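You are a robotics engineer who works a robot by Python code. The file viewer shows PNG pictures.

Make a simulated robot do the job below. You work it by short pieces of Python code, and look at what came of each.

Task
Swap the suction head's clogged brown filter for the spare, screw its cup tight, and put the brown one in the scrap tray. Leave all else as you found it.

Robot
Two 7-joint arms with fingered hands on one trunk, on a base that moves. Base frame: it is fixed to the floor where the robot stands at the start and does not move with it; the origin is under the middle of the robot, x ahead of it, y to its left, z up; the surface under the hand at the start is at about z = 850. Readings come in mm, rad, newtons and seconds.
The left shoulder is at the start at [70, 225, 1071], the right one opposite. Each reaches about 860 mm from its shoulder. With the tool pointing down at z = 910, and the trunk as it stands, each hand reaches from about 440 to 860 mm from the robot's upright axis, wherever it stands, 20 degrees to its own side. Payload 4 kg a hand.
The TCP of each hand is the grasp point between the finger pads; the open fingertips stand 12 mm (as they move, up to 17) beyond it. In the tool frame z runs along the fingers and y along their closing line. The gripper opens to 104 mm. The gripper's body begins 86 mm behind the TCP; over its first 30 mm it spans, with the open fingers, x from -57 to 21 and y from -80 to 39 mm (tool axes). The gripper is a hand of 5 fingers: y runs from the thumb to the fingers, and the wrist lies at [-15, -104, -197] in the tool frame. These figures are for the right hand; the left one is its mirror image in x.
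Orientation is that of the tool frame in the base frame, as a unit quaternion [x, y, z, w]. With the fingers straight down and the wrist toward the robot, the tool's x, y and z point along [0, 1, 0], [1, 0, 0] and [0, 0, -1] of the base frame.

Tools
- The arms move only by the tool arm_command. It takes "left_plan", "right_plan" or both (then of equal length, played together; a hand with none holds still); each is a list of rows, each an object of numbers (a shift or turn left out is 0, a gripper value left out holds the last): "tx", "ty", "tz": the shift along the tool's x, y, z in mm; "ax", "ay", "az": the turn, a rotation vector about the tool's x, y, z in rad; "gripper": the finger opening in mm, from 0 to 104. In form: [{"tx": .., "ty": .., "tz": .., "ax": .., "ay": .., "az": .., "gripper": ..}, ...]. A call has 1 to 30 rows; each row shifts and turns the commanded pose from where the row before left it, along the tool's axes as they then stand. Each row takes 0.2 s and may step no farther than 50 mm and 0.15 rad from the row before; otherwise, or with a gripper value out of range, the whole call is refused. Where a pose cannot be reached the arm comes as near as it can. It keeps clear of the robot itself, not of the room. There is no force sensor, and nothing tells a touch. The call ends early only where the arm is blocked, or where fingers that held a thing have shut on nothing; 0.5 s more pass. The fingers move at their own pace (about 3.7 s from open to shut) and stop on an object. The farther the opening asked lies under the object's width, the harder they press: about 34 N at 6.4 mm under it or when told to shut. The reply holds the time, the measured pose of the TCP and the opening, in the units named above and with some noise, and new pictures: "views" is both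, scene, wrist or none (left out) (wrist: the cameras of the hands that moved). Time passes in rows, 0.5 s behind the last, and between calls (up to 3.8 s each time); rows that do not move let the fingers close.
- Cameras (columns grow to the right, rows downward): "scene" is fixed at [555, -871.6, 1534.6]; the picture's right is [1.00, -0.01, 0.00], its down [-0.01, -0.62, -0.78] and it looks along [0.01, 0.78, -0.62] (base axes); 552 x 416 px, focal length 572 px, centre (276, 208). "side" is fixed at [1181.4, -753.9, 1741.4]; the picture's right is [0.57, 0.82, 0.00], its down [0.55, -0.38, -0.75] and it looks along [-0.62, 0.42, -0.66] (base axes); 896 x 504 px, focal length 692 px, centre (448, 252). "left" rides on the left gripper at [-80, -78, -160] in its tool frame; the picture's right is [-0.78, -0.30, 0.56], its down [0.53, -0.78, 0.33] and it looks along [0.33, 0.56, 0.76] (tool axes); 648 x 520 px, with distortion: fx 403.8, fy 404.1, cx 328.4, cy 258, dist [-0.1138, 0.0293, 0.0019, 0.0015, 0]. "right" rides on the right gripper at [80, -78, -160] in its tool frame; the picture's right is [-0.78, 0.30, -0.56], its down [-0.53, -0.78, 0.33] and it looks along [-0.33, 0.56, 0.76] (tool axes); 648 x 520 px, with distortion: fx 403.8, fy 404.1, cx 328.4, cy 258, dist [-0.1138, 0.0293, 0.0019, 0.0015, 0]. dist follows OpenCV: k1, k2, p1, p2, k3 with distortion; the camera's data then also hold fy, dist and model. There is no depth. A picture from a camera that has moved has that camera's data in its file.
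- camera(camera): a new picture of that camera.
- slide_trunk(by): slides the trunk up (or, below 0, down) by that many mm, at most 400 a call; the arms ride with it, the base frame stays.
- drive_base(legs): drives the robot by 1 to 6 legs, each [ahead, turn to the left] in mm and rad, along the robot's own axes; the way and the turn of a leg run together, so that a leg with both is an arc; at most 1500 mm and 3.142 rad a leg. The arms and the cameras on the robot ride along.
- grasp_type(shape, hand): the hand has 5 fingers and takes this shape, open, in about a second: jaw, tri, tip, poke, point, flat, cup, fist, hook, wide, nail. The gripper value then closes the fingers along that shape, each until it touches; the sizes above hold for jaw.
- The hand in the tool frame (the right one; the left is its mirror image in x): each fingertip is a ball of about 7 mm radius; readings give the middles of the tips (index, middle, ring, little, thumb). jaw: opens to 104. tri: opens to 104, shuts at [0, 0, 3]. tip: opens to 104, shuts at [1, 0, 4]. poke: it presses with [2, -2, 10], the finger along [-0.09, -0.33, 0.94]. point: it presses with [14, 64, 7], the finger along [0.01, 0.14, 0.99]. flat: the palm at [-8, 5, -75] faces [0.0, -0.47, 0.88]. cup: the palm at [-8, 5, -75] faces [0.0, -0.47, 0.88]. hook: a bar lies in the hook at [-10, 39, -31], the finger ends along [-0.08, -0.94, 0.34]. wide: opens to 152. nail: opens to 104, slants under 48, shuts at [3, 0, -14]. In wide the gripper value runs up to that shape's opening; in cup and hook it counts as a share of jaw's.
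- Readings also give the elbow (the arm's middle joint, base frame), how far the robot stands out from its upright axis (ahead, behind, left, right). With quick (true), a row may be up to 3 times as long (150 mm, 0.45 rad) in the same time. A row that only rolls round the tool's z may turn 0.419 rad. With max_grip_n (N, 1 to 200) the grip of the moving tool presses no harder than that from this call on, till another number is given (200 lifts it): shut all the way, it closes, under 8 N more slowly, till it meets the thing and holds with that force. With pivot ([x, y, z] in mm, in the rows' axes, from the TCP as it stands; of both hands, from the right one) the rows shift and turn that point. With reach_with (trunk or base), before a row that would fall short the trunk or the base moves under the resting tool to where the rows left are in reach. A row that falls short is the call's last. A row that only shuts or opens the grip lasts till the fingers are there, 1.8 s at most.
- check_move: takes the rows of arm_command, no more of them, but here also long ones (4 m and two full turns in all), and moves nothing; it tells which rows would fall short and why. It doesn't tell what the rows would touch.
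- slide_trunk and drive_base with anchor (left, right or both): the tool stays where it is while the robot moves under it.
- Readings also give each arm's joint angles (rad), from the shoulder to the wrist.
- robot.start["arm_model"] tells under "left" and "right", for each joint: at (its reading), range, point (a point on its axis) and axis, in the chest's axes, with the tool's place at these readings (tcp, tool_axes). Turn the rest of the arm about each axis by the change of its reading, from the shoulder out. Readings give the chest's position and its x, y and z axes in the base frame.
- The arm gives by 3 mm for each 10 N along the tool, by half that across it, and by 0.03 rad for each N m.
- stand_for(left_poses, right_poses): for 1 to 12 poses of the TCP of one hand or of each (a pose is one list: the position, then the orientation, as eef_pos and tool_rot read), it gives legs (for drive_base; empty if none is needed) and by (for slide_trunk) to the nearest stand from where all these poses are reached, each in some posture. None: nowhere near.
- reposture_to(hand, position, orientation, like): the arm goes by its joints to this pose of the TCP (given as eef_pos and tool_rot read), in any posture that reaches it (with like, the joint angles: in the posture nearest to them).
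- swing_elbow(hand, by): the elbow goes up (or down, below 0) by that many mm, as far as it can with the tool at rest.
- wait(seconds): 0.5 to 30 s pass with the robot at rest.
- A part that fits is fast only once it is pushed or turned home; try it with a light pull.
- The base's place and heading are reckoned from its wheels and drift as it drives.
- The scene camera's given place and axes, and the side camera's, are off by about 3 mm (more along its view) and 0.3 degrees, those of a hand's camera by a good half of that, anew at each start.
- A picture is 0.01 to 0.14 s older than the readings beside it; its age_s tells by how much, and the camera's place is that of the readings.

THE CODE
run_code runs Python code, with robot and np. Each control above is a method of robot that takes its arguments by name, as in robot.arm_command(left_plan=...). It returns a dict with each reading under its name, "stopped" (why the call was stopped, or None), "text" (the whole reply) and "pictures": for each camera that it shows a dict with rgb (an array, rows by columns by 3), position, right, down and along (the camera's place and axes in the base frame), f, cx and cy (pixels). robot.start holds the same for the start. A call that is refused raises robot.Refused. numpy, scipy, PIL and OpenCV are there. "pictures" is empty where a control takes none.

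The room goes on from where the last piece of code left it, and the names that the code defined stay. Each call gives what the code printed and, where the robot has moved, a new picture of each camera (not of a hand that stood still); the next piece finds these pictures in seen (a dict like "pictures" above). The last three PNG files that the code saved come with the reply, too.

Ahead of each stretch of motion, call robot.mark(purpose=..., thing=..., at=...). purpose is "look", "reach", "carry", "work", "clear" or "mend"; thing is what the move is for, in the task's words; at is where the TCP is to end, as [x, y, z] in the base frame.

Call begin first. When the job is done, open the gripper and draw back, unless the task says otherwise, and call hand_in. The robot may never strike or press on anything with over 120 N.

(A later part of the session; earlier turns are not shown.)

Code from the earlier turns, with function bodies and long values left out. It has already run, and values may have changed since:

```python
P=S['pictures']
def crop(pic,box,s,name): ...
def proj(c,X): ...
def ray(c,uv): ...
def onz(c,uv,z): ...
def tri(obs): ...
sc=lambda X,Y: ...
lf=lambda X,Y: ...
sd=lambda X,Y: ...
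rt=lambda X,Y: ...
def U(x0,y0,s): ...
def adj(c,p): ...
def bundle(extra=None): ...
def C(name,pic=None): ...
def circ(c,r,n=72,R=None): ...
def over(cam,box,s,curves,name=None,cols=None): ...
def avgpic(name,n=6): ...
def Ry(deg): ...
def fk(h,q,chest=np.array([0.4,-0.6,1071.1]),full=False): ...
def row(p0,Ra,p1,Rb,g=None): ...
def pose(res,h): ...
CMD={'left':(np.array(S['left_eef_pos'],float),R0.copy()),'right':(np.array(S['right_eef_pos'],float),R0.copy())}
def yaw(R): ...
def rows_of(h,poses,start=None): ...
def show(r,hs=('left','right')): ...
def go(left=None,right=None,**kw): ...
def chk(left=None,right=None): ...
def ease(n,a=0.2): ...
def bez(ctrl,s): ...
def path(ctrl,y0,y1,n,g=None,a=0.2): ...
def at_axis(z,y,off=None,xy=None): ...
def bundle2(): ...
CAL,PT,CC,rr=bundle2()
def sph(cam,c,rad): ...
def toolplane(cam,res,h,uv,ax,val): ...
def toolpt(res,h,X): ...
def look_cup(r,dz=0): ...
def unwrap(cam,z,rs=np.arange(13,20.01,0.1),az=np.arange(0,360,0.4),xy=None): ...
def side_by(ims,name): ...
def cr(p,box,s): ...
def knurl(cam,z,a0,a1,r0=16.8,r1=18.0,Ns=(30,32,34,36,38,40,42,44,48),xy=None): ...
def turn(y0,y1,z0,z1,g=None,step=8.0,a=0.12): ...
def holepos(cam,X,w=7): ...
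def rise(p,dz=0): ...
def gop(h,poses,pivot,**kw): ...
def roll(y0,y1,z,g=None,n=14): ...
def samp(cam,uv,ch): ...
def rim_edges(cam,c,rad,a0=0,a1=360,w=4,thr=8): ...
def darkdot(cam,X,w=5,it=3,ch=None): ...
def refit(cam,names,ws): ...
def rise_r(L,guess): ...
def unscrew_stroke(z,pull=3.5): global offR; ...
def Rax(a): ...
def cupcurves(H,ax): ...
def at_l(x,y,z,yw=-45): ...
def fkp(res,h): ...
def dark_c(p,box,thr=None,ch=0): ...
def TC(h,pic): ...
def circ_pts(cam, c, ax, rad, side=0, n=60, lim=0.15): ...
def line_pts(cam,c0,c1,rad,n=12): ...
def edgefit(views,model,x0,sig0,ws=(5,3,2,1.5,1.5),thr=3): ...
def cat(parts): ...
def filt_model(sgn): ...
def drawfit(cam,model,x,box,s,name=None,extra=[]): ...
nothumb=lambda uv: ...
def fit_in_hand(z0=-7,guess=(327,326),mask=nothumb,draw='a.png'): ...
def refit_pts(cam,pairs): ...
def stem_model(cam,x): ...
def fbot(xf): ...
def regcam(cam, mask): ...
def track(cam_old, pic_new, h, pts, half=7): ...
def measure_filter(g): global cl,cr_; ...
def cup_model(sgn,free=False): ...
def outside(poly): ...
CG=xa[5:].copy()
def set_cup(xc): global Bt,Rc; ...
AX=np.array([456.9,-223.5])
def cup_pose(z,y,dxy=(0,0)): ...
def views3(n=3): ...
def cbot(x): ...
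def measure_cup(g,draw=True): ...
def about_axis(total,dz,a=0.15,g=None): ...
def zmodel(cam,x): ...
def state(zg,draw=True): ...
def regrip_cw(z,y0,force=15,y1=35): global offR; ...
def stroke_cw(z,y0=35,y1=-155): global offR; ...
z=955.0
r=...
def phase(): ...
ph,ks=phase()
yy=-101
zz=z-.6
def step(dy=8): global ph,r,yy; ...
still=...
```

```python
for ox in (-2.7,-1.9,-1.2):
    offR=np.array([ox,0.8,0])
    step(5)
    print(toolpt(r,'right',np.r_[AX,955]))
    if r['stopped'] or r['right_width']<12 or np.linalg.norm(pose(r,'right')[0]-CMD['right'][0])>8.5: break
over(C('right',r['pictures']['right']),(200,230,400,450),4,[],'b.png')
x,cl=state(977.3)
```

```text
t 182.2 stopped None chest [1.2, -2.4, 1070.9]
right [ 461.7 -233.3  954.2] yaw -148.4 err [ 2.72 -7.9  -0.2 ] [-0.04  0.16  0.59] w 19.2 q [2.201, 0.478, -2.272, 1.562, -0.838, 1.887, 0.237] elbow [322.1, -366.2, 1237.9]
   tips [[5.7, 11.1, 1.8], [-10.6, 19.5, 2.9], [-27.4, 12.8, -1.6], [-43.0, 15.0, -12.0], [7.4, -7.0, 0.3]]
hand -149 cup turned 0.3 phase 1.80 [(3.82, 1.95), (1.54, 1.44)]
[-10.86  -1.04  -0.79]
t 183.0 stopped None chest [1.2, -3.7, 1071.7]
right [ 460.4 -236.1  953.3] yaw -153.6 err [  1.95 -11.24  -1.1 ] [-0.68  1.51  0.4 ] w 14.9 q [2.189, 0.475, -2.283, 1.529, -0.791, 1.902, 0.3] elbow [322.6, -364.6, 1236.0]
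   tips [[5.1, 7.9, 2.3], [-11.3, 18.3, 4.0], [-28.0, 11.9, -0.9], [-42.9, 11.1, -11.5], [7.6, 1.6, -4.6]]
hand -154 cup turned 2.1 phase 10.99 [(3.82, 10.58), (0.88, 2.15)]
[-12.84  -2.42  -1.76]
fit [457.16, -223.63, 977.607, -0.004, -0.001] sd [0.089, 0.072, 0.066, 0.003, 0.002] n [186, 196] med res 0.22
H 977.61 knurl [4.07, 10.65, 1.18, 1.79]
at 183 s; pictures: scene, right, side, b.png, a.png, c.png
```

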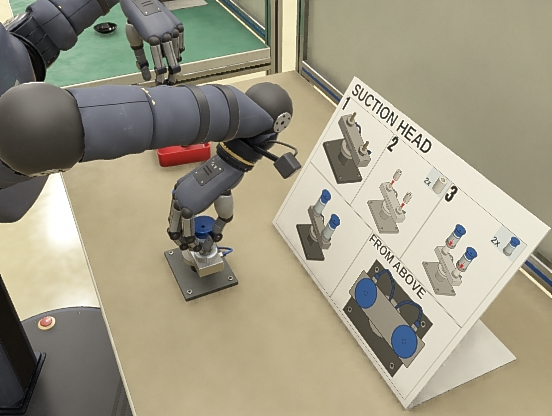

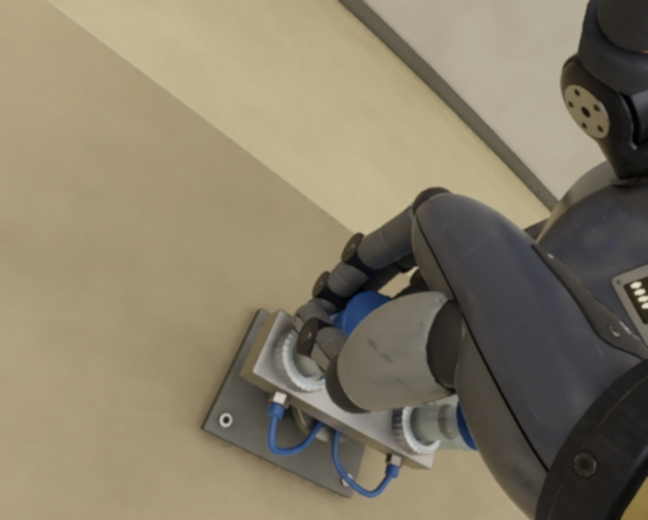

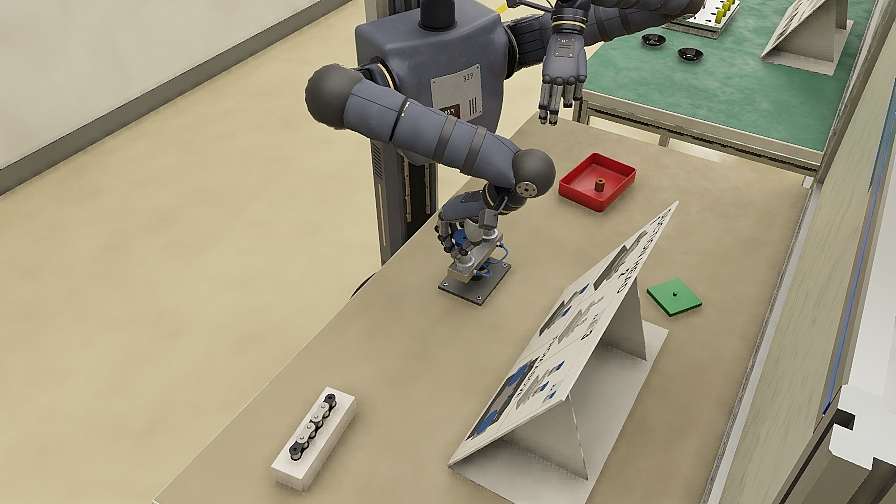

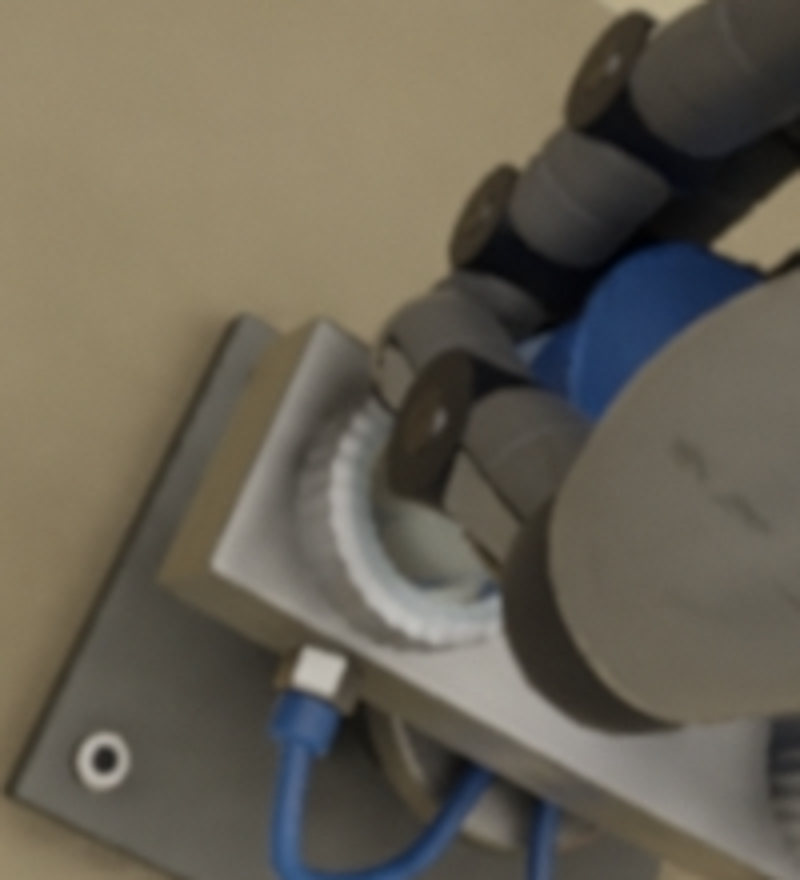

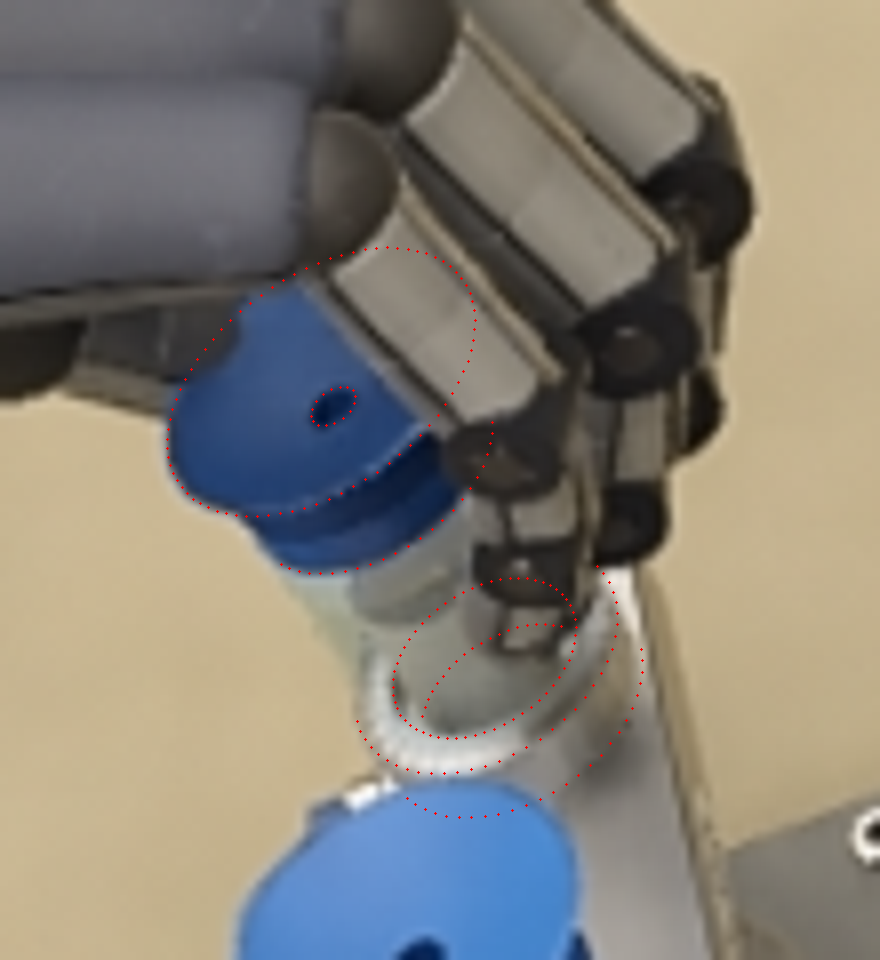

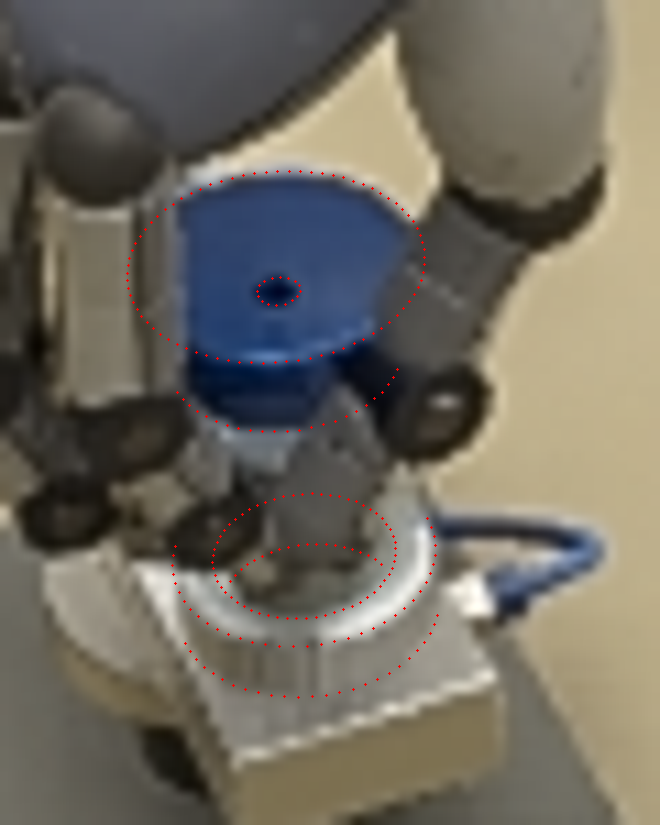

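```python
robot.mark(purpose='mend',thing='cup',at=at_axis(zz,yy,np.array([-2,0.5,0])).tolist())
rp=[(at_axis(zz,yy,np.array([ox,oy,0])),Ry(yy),48) for ox,oy in((-8,-1.5),(-14,-4),(-17,-6.5),(-17,-6.5),(-12,-3),(-6,-.5),(-2,.5))]
r=go(right=rp,views='both')
print(toolpt(r,'right',np.r_[AX,955]))
x,cl=state(977.3); print(phase())
over(C('right',r['pictures']['right']),(200,230,400,450),4,[],'b.png')
```

```text
t 184.8 stopped None chest [0.5, -0.6, 1070.7]
right [ 459.3 -226.4  956.6] yaw -154.0 err [ 1.07 -1.32  2.2 ] [-0.16 -0.04 -0.01] w 48.3 q [2.204, 0.475, -2.285, 1.545, -0.777, 1.874, 0.314] elbow [321.4, -361.5, 1238.0]
   tips [[5.7, 30.9, 3.8], [-11.1, 31.8, 3.8], [-27.0, 30.5, 0.7], [-43.0, 34.1, -11.9], [0.6, -31.6, 3.0]]
[-3.66  0.89  1.59]
fit [456.836, -223.497, 977.301, 0.0, -0.003] sd [0.077, 0.068, 0.062, 0.002, 0.002] n [199, 229] med res 0.20
H 977.30 knurl [3.7, 0.5, 3.08, 1.82]
(np.float64(1.590544014860777), [(3.38, 1.39), (3.09, 1.81)])
at 185 s; pictures: scene, right, left, side, a.png, c.png, b.png
```

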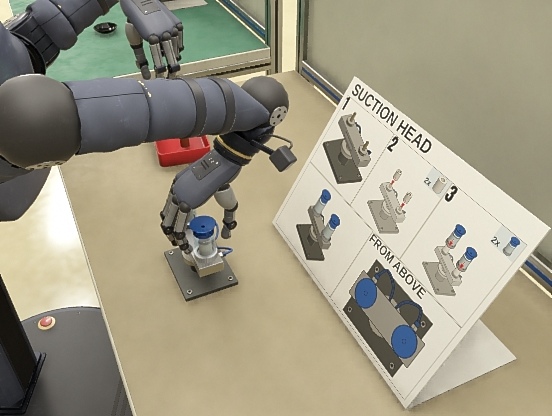

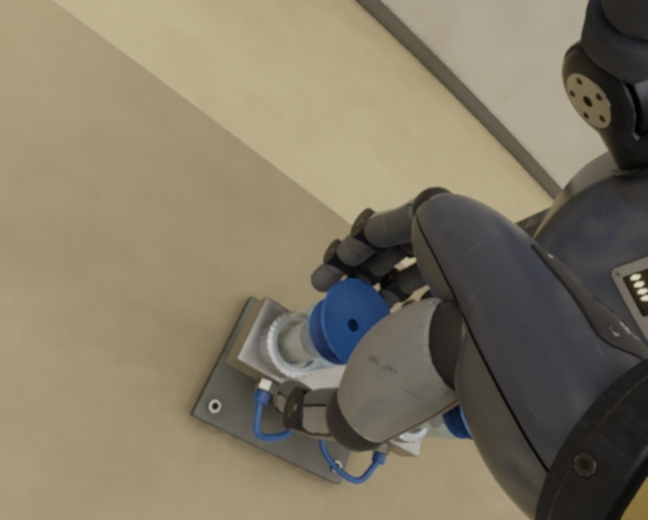

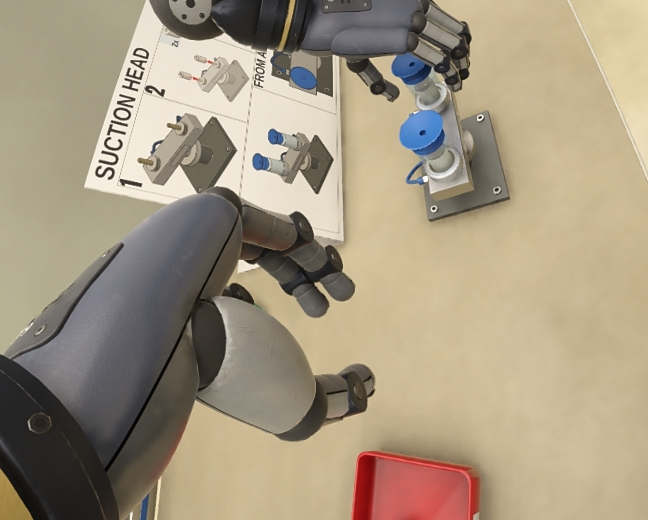

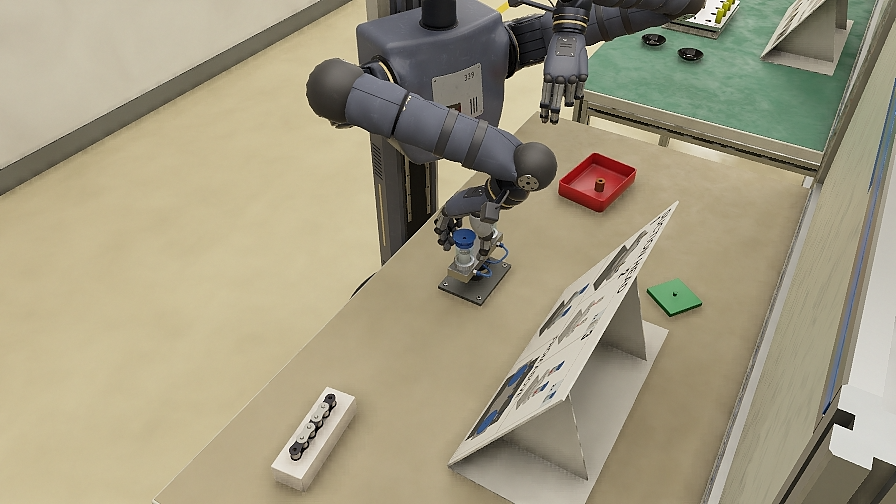

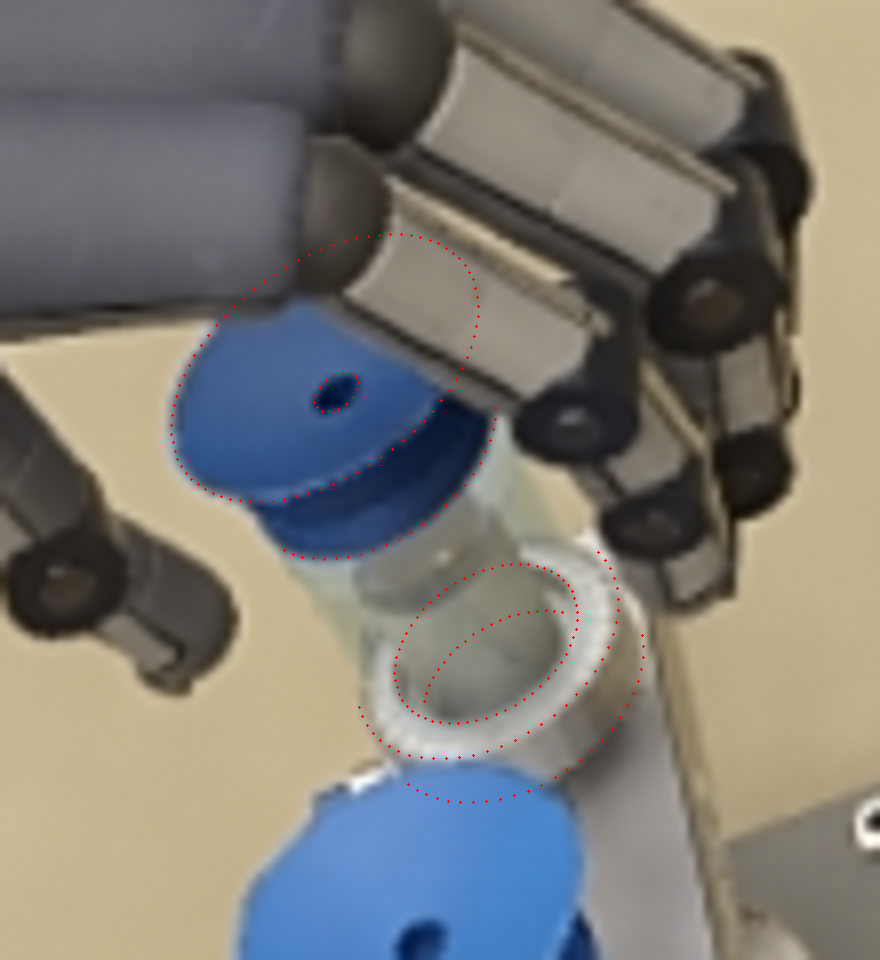

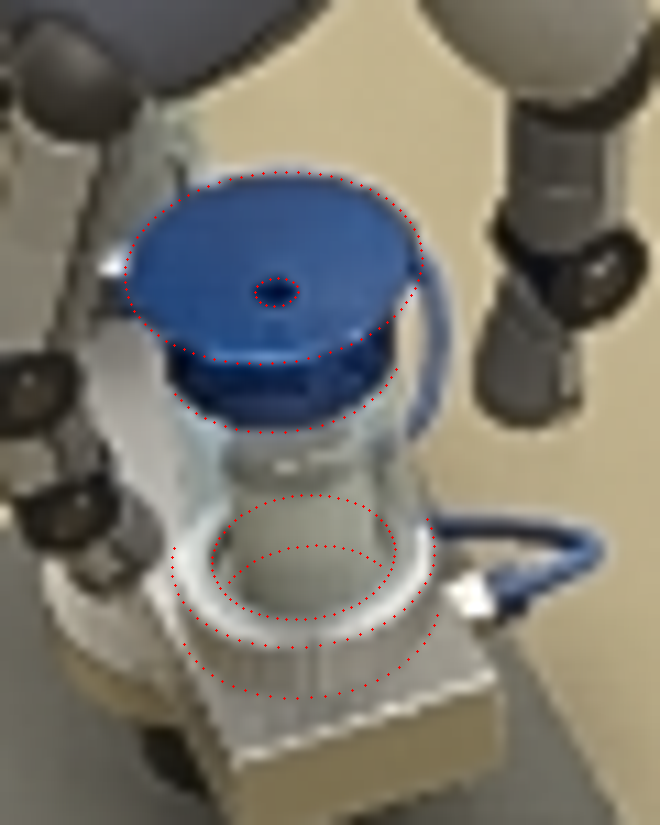

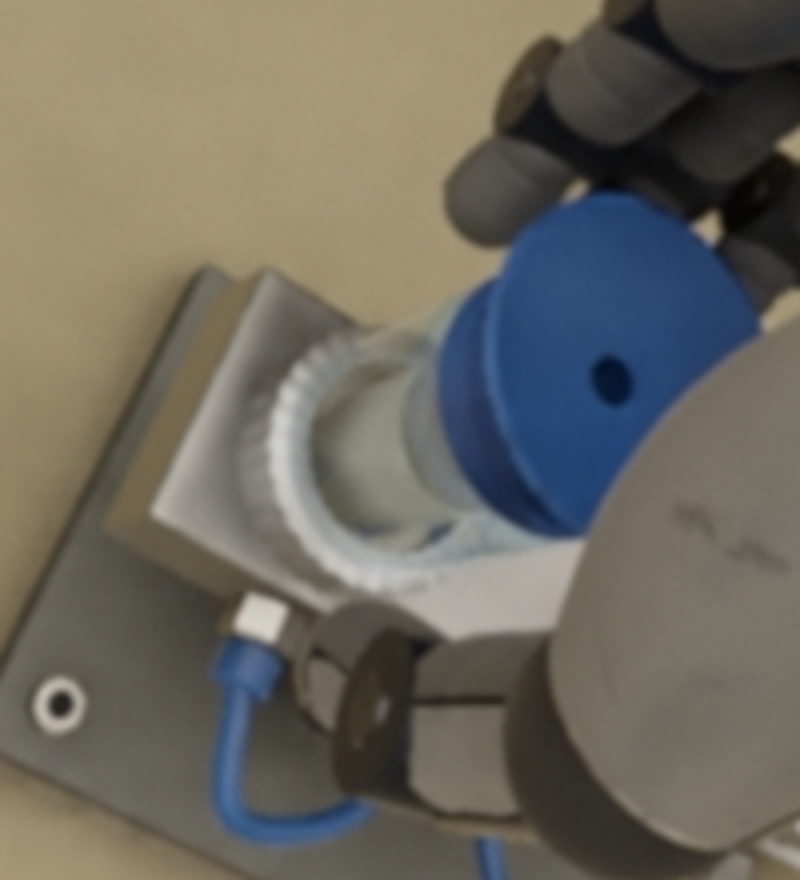

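```python
for nm in ('scene','side'):
    now=avgpic(nm,8)
    c0=C(nm); c1=C(nm,now)
    J=proj(c0,PT['bhole']+[0,0,1])-proj(c0,PT['bhole'])
    dlt=darkdot(c1,PT['bhole'],3,ch=None)-darkdot(c0,PT['bhole'],3,ch=None)
    ref=darkdot(c1,PT['s2'],2.5)-darkdot(c0,PT['s2'],2.5)
    print(nm,np.round(dlt,3).tolist(),'ref',np.round(ref,3).tolist(),'dz mm %.2f'%(dlt@J/(J@J)))
    box=(180,208,232,278) if nm=='scene' else (444,222,490,284)
    side_by([cr(c0,box,12),cr(c1,box,12)],nm+'_cmp.png')
```

```text
scene [0.067, -0.023] ref [-0.913, -1.044] dz mm 0.03
side [-0.011, -0.032] ref [0.009, -0.806] dz mm 0.07
at 185 s; pictures: scene_cmp.png, side_cmp.png
```

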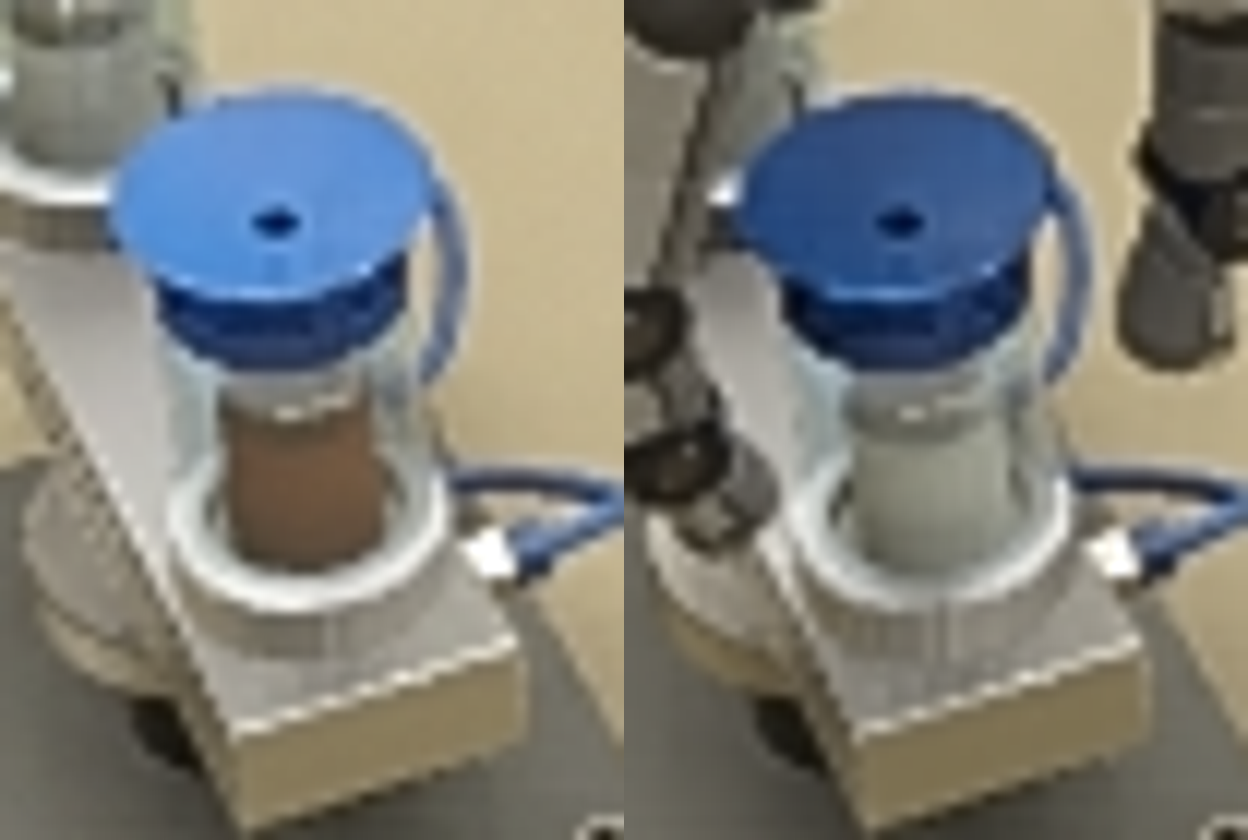

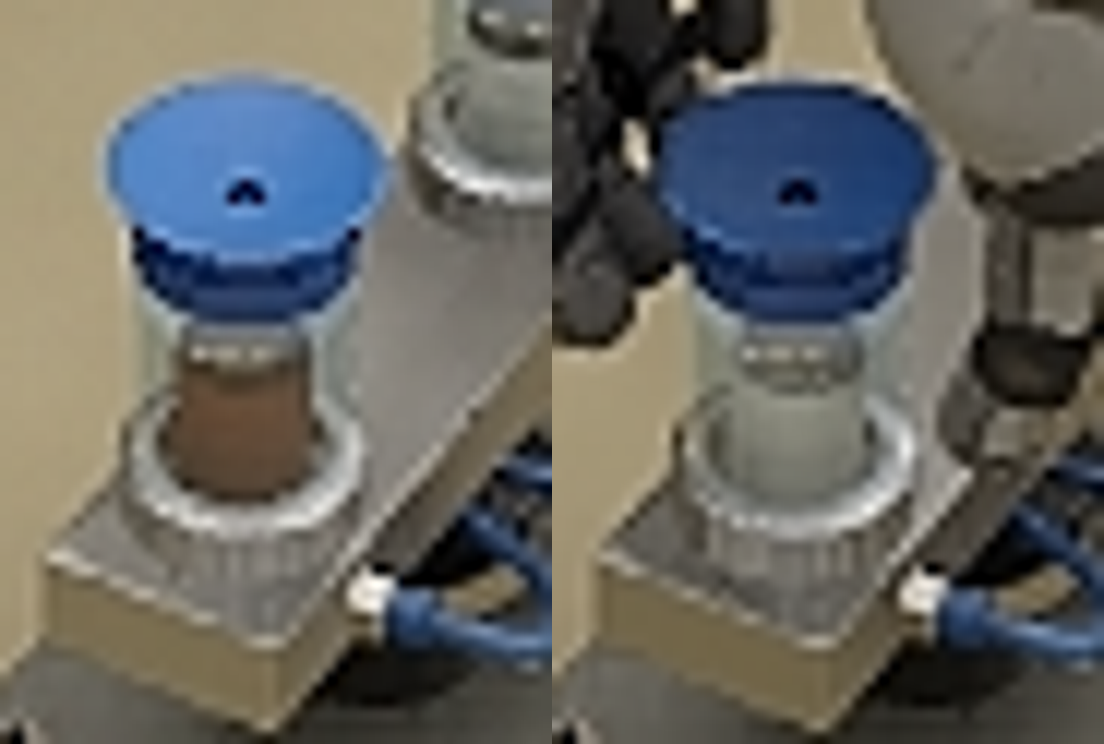

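```python
p,R=CMD['right']; END=np.array([420,-370,1085.])
ss=ease(14,0.3)
rp=[(bez([p,p+[0,0,100],p+[0,-10,130],END],s),Ry(yy+70*max(0,(s-.15)/.85)),58 if s<.15 else 104) for s in ss]
lp=[CMD['left']+(104,)]*len(rp)
print([round(x_['az'],3) for x_ in rows_of('right',rp)]); print(np.array([q[0] for q in rp]))
t=robot.check_move(left_plan=rows_of('left',lp),right_plan=rows_of('right',rp))['text']; print(t)
if t.startswith('every row'):
    robot.mark(purpose='clear',thing='cup',at=END.tolist())
    r=go(left=lp,right=rp,views='both')
    x,cl=state(977.3,False); print(phase())
    ns=avgpic('scene',6); nd=avgpic('side',6)
    for nm,now in(('scene',ns),('side',nd)):
        c0=C(nm); c1=C(nm,now)
        for k in('bhole','ohole'):
            J=proj(c0,PT[k]+[0,0,1])-proj(c0,PT[k]); dlt=darkdot(c1,PT[k],3)-darkdot(c0,PT[k],3); print(nm,k,'dz %.2f'%(dlt@J/(J@J)))
    side_by([cr(P['side'],(425,140,720,330),3),cr(nd,(425,140,720,330),3)],'a.png')
    side_by([cr(P['scene'],(140,100,260,310),5),cr(ns,(140,100,260,310),5)],'b.png')
    over(cl,(370,35,520,230),5,[],'c.png')
```

```text
[0.0, 0.0, 0.0, -0.111, -0.131, -0.131, -0.131, -0.131, -0.131, -0.131, -0.128, -0.097, -0.066, -0.035]
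[[ 458.23 -225.1   961.61]
 [ 458.21 -225.27  974.52]
 [ 458.13 -225.95  991.95]
 [ 457.78 -227.98 1012.26]
 [ 456.99 -231.83 1029.93]
 [ 455.61 -237.97 1044.77]
 [ 453.45 -246.94 1056.98]
 [ 450.34 -259.25 1066.72]
 [ 446.12 -275.42 1074.18]
 [ 440.6  -295.96 1079.55]
 [ 433.76 -320.92 1082.96]
 [ 427.53 -343.29 1084.42]
 [ 422.73 -360.33 1084.9 ]
 [ 420.   -370.   1085.  ]]
every row is in reach
left fingertips at the last pose, as now bent (base frame): [[370.0, 19.0, 1086.0], [382.0, 31.0, 1085.0], [373.0, 64.0, 1144.0], [380.0, 72.0, 1151.0], [343.0, 58.0, 1086.0]]
right fingertips at the last pose, as now bent (base frame): [[429.0, -402.0, 1082.0], [413.0, -405.0, 1082.0], [397.0, -405.0, 1086.0], [381.0, -410.0, 1098.0], [417.0, -340.0, 1083.0]]
t 188.1 stopped None chest [0.3, -0.7, 1070.8]
left [ 358.4   40.8 1089.8] yaw -45.2 err [-1.6  0.8 -0.2] [-0.15  0.06 -0.18] w 101.8 q [2.059, 0.702, -1.265, 2.196, 1.777, -1.377, 0.841] elbow [300.4, 423.6, 1201.9]
   tips [[-8.5, 58.3, 2.7], [8.3, 59.0, 3.9], [25.0, -7.2, -54.6], [35.7, -7.9, -61.5], [-0.1, -60.2, 1.8]]
right [ 418.1 -371.6 1084.9] yaw -83.9 err [-1.9 -1.6 -0.1] [0.   0.   0.07] w 97.6 q [2.744, 0.923, -2.328, 1.97, -1.44, 1.99, -1.007] elbow [163.5, -479.7, 1259.7]
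   tips [[5.6, 57.5, 3.3], [-11.1, 58.9, 4.2], [-26.8, 58.8, -0.3], [-42.6, 55.0, -18.0], [0.7, -59.0, 0.5]]
fit [456.843, -223.394, 977.397, 0.001, -0.002] sd [0.071, 0.065, 0.059, 0.002, 0.002] n [221, 233] med res 0.20
H 977.40 knurl [3.65, 0.42, 2.81, 1.59]
(np.float64(1.3565062090004956), [(3.04, 1.15), (2.81, 1.58)])
scene bhole dz 0.01
scene ohole dz 0.03
side bhole dz 0.02
side ohole dz -0.02
at 192 s; pictures: scene, right, left, side, a.png, b.png, c.png
```

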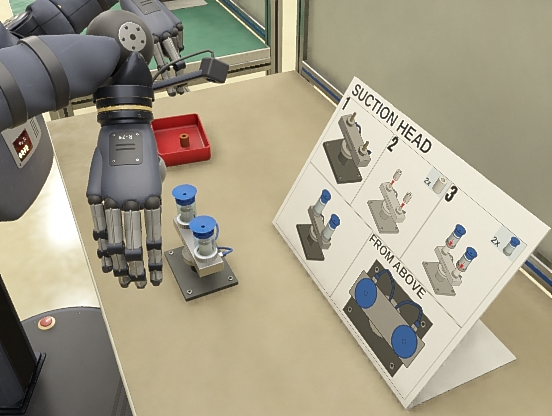

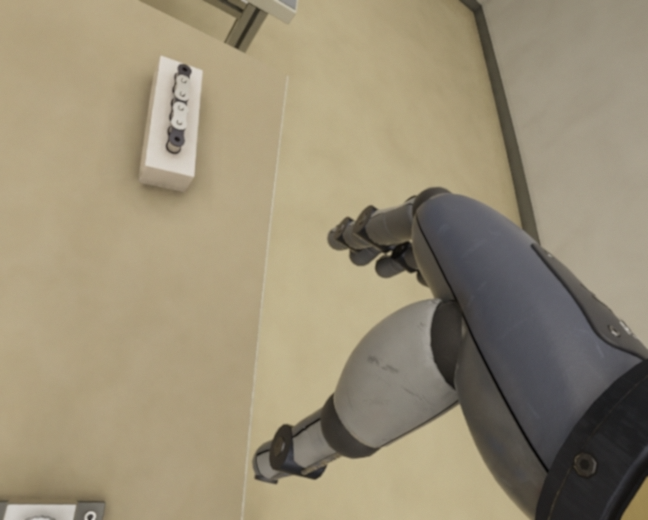

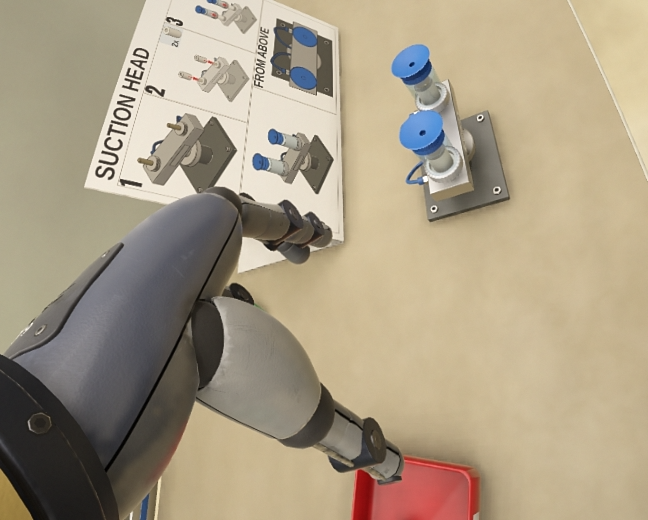

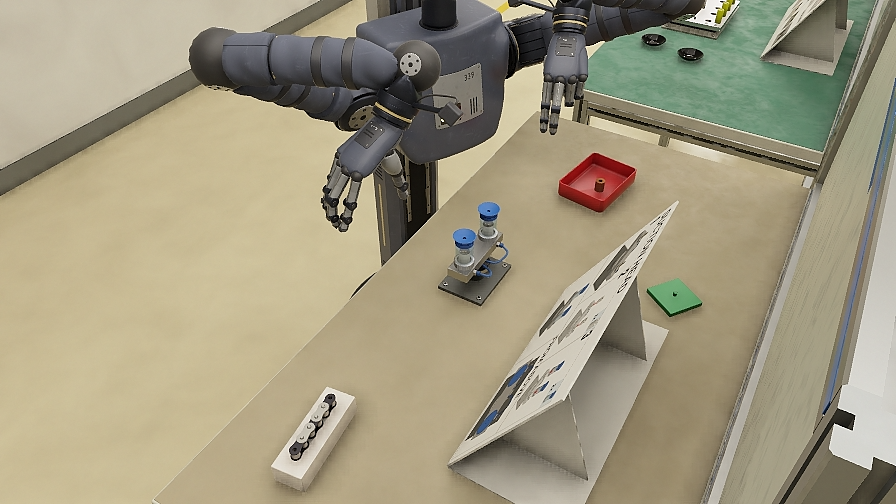

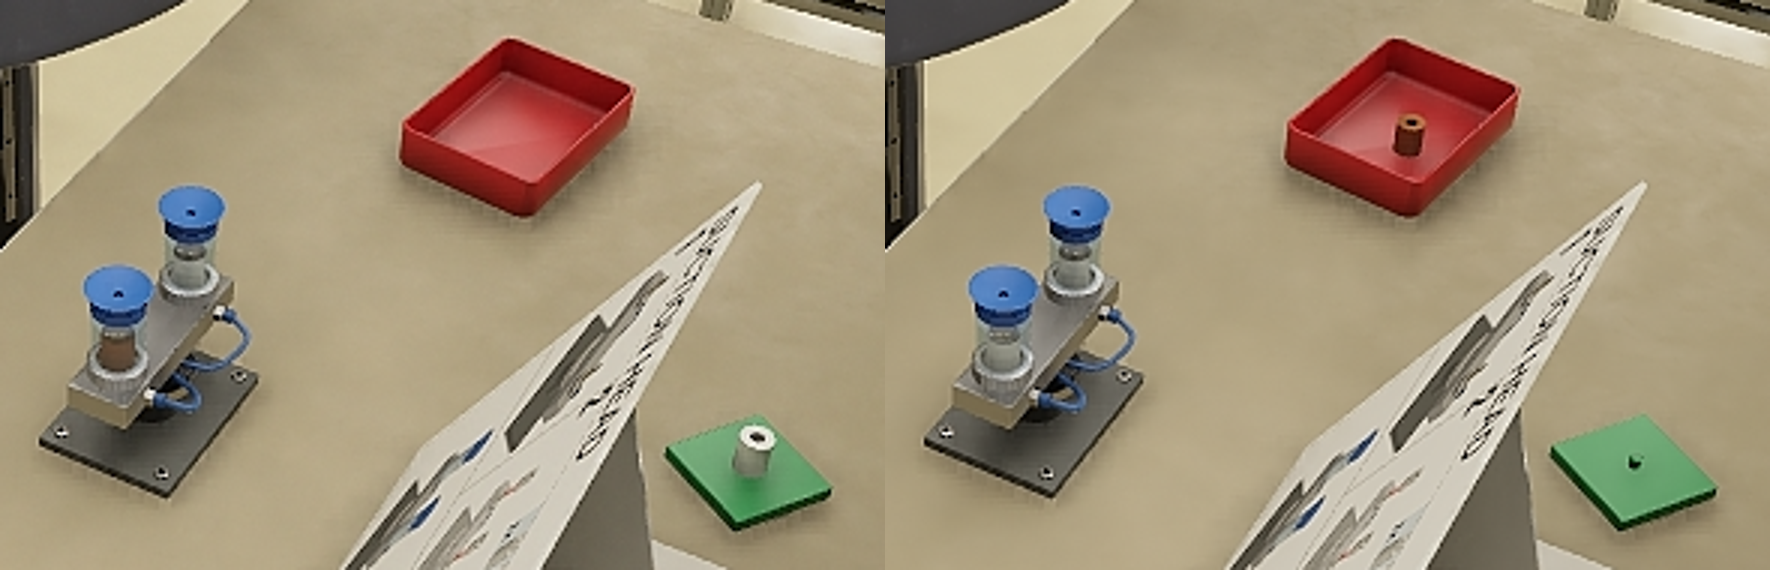

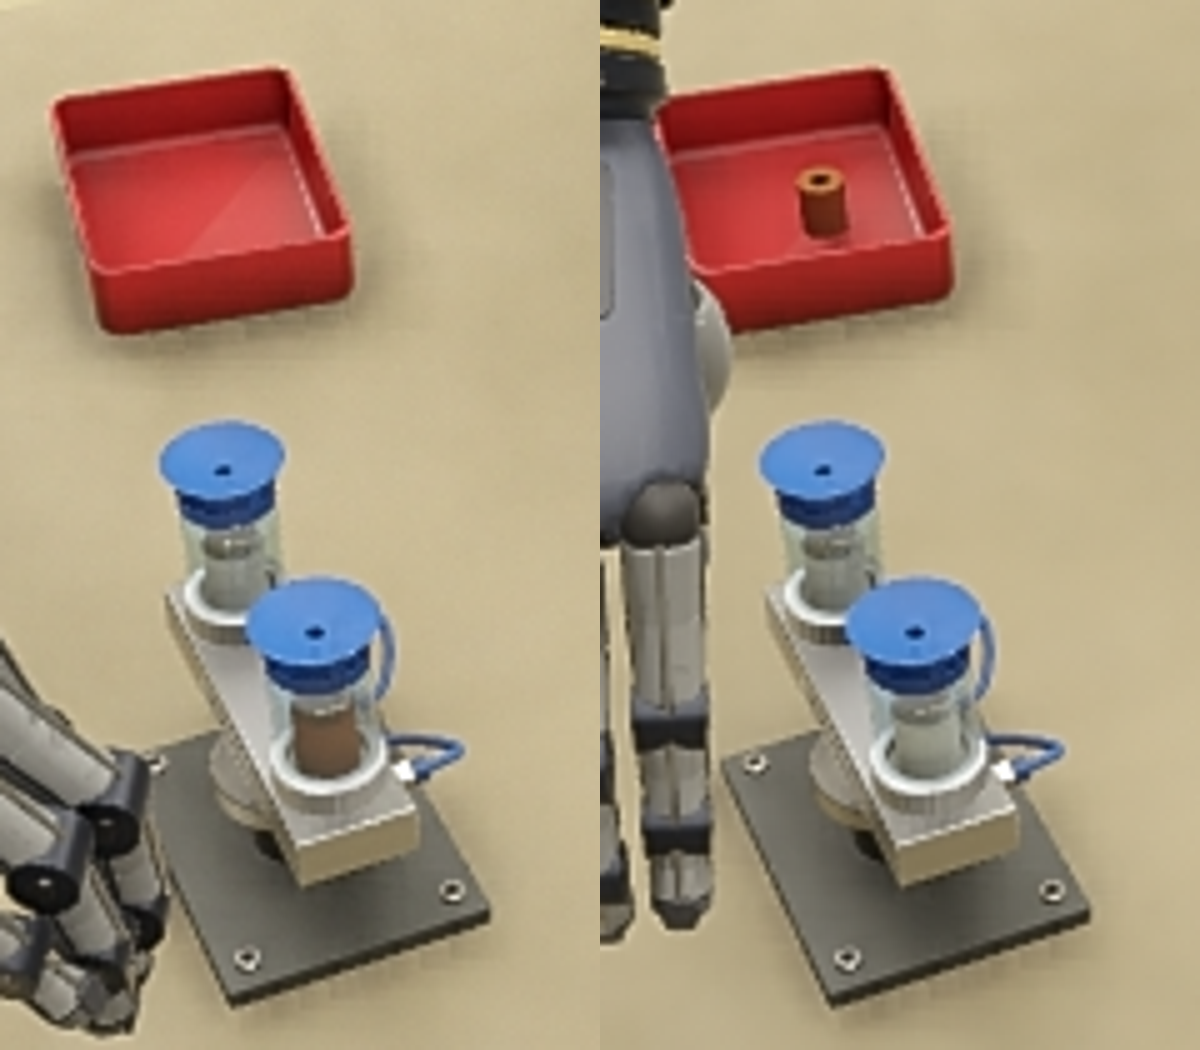

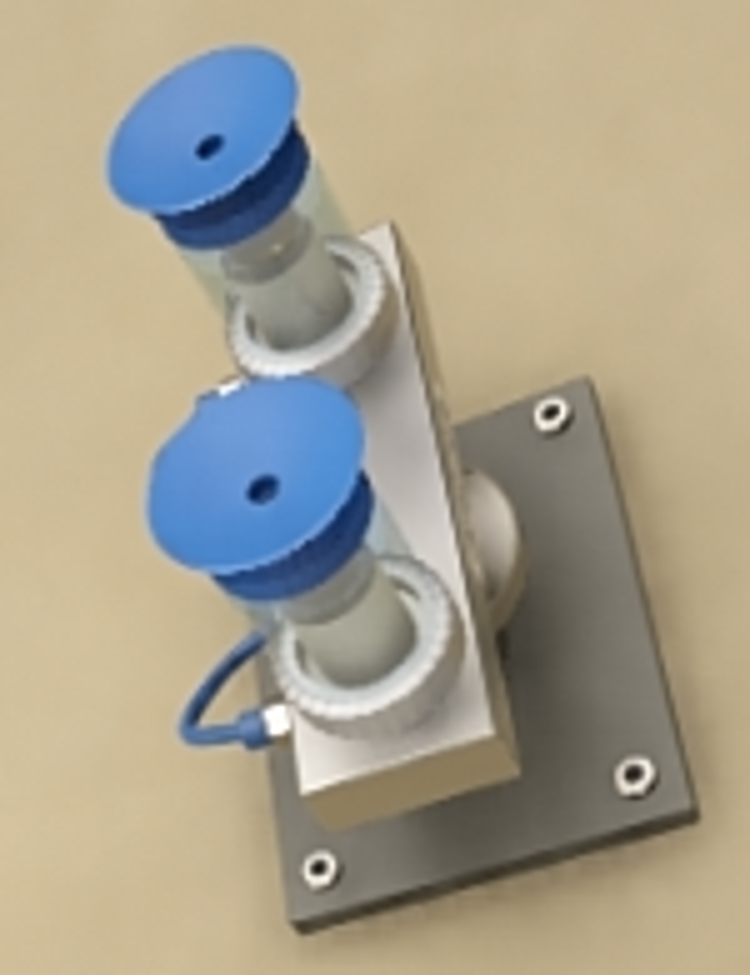

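Request:
hand_in()

```text
Handed in.
```

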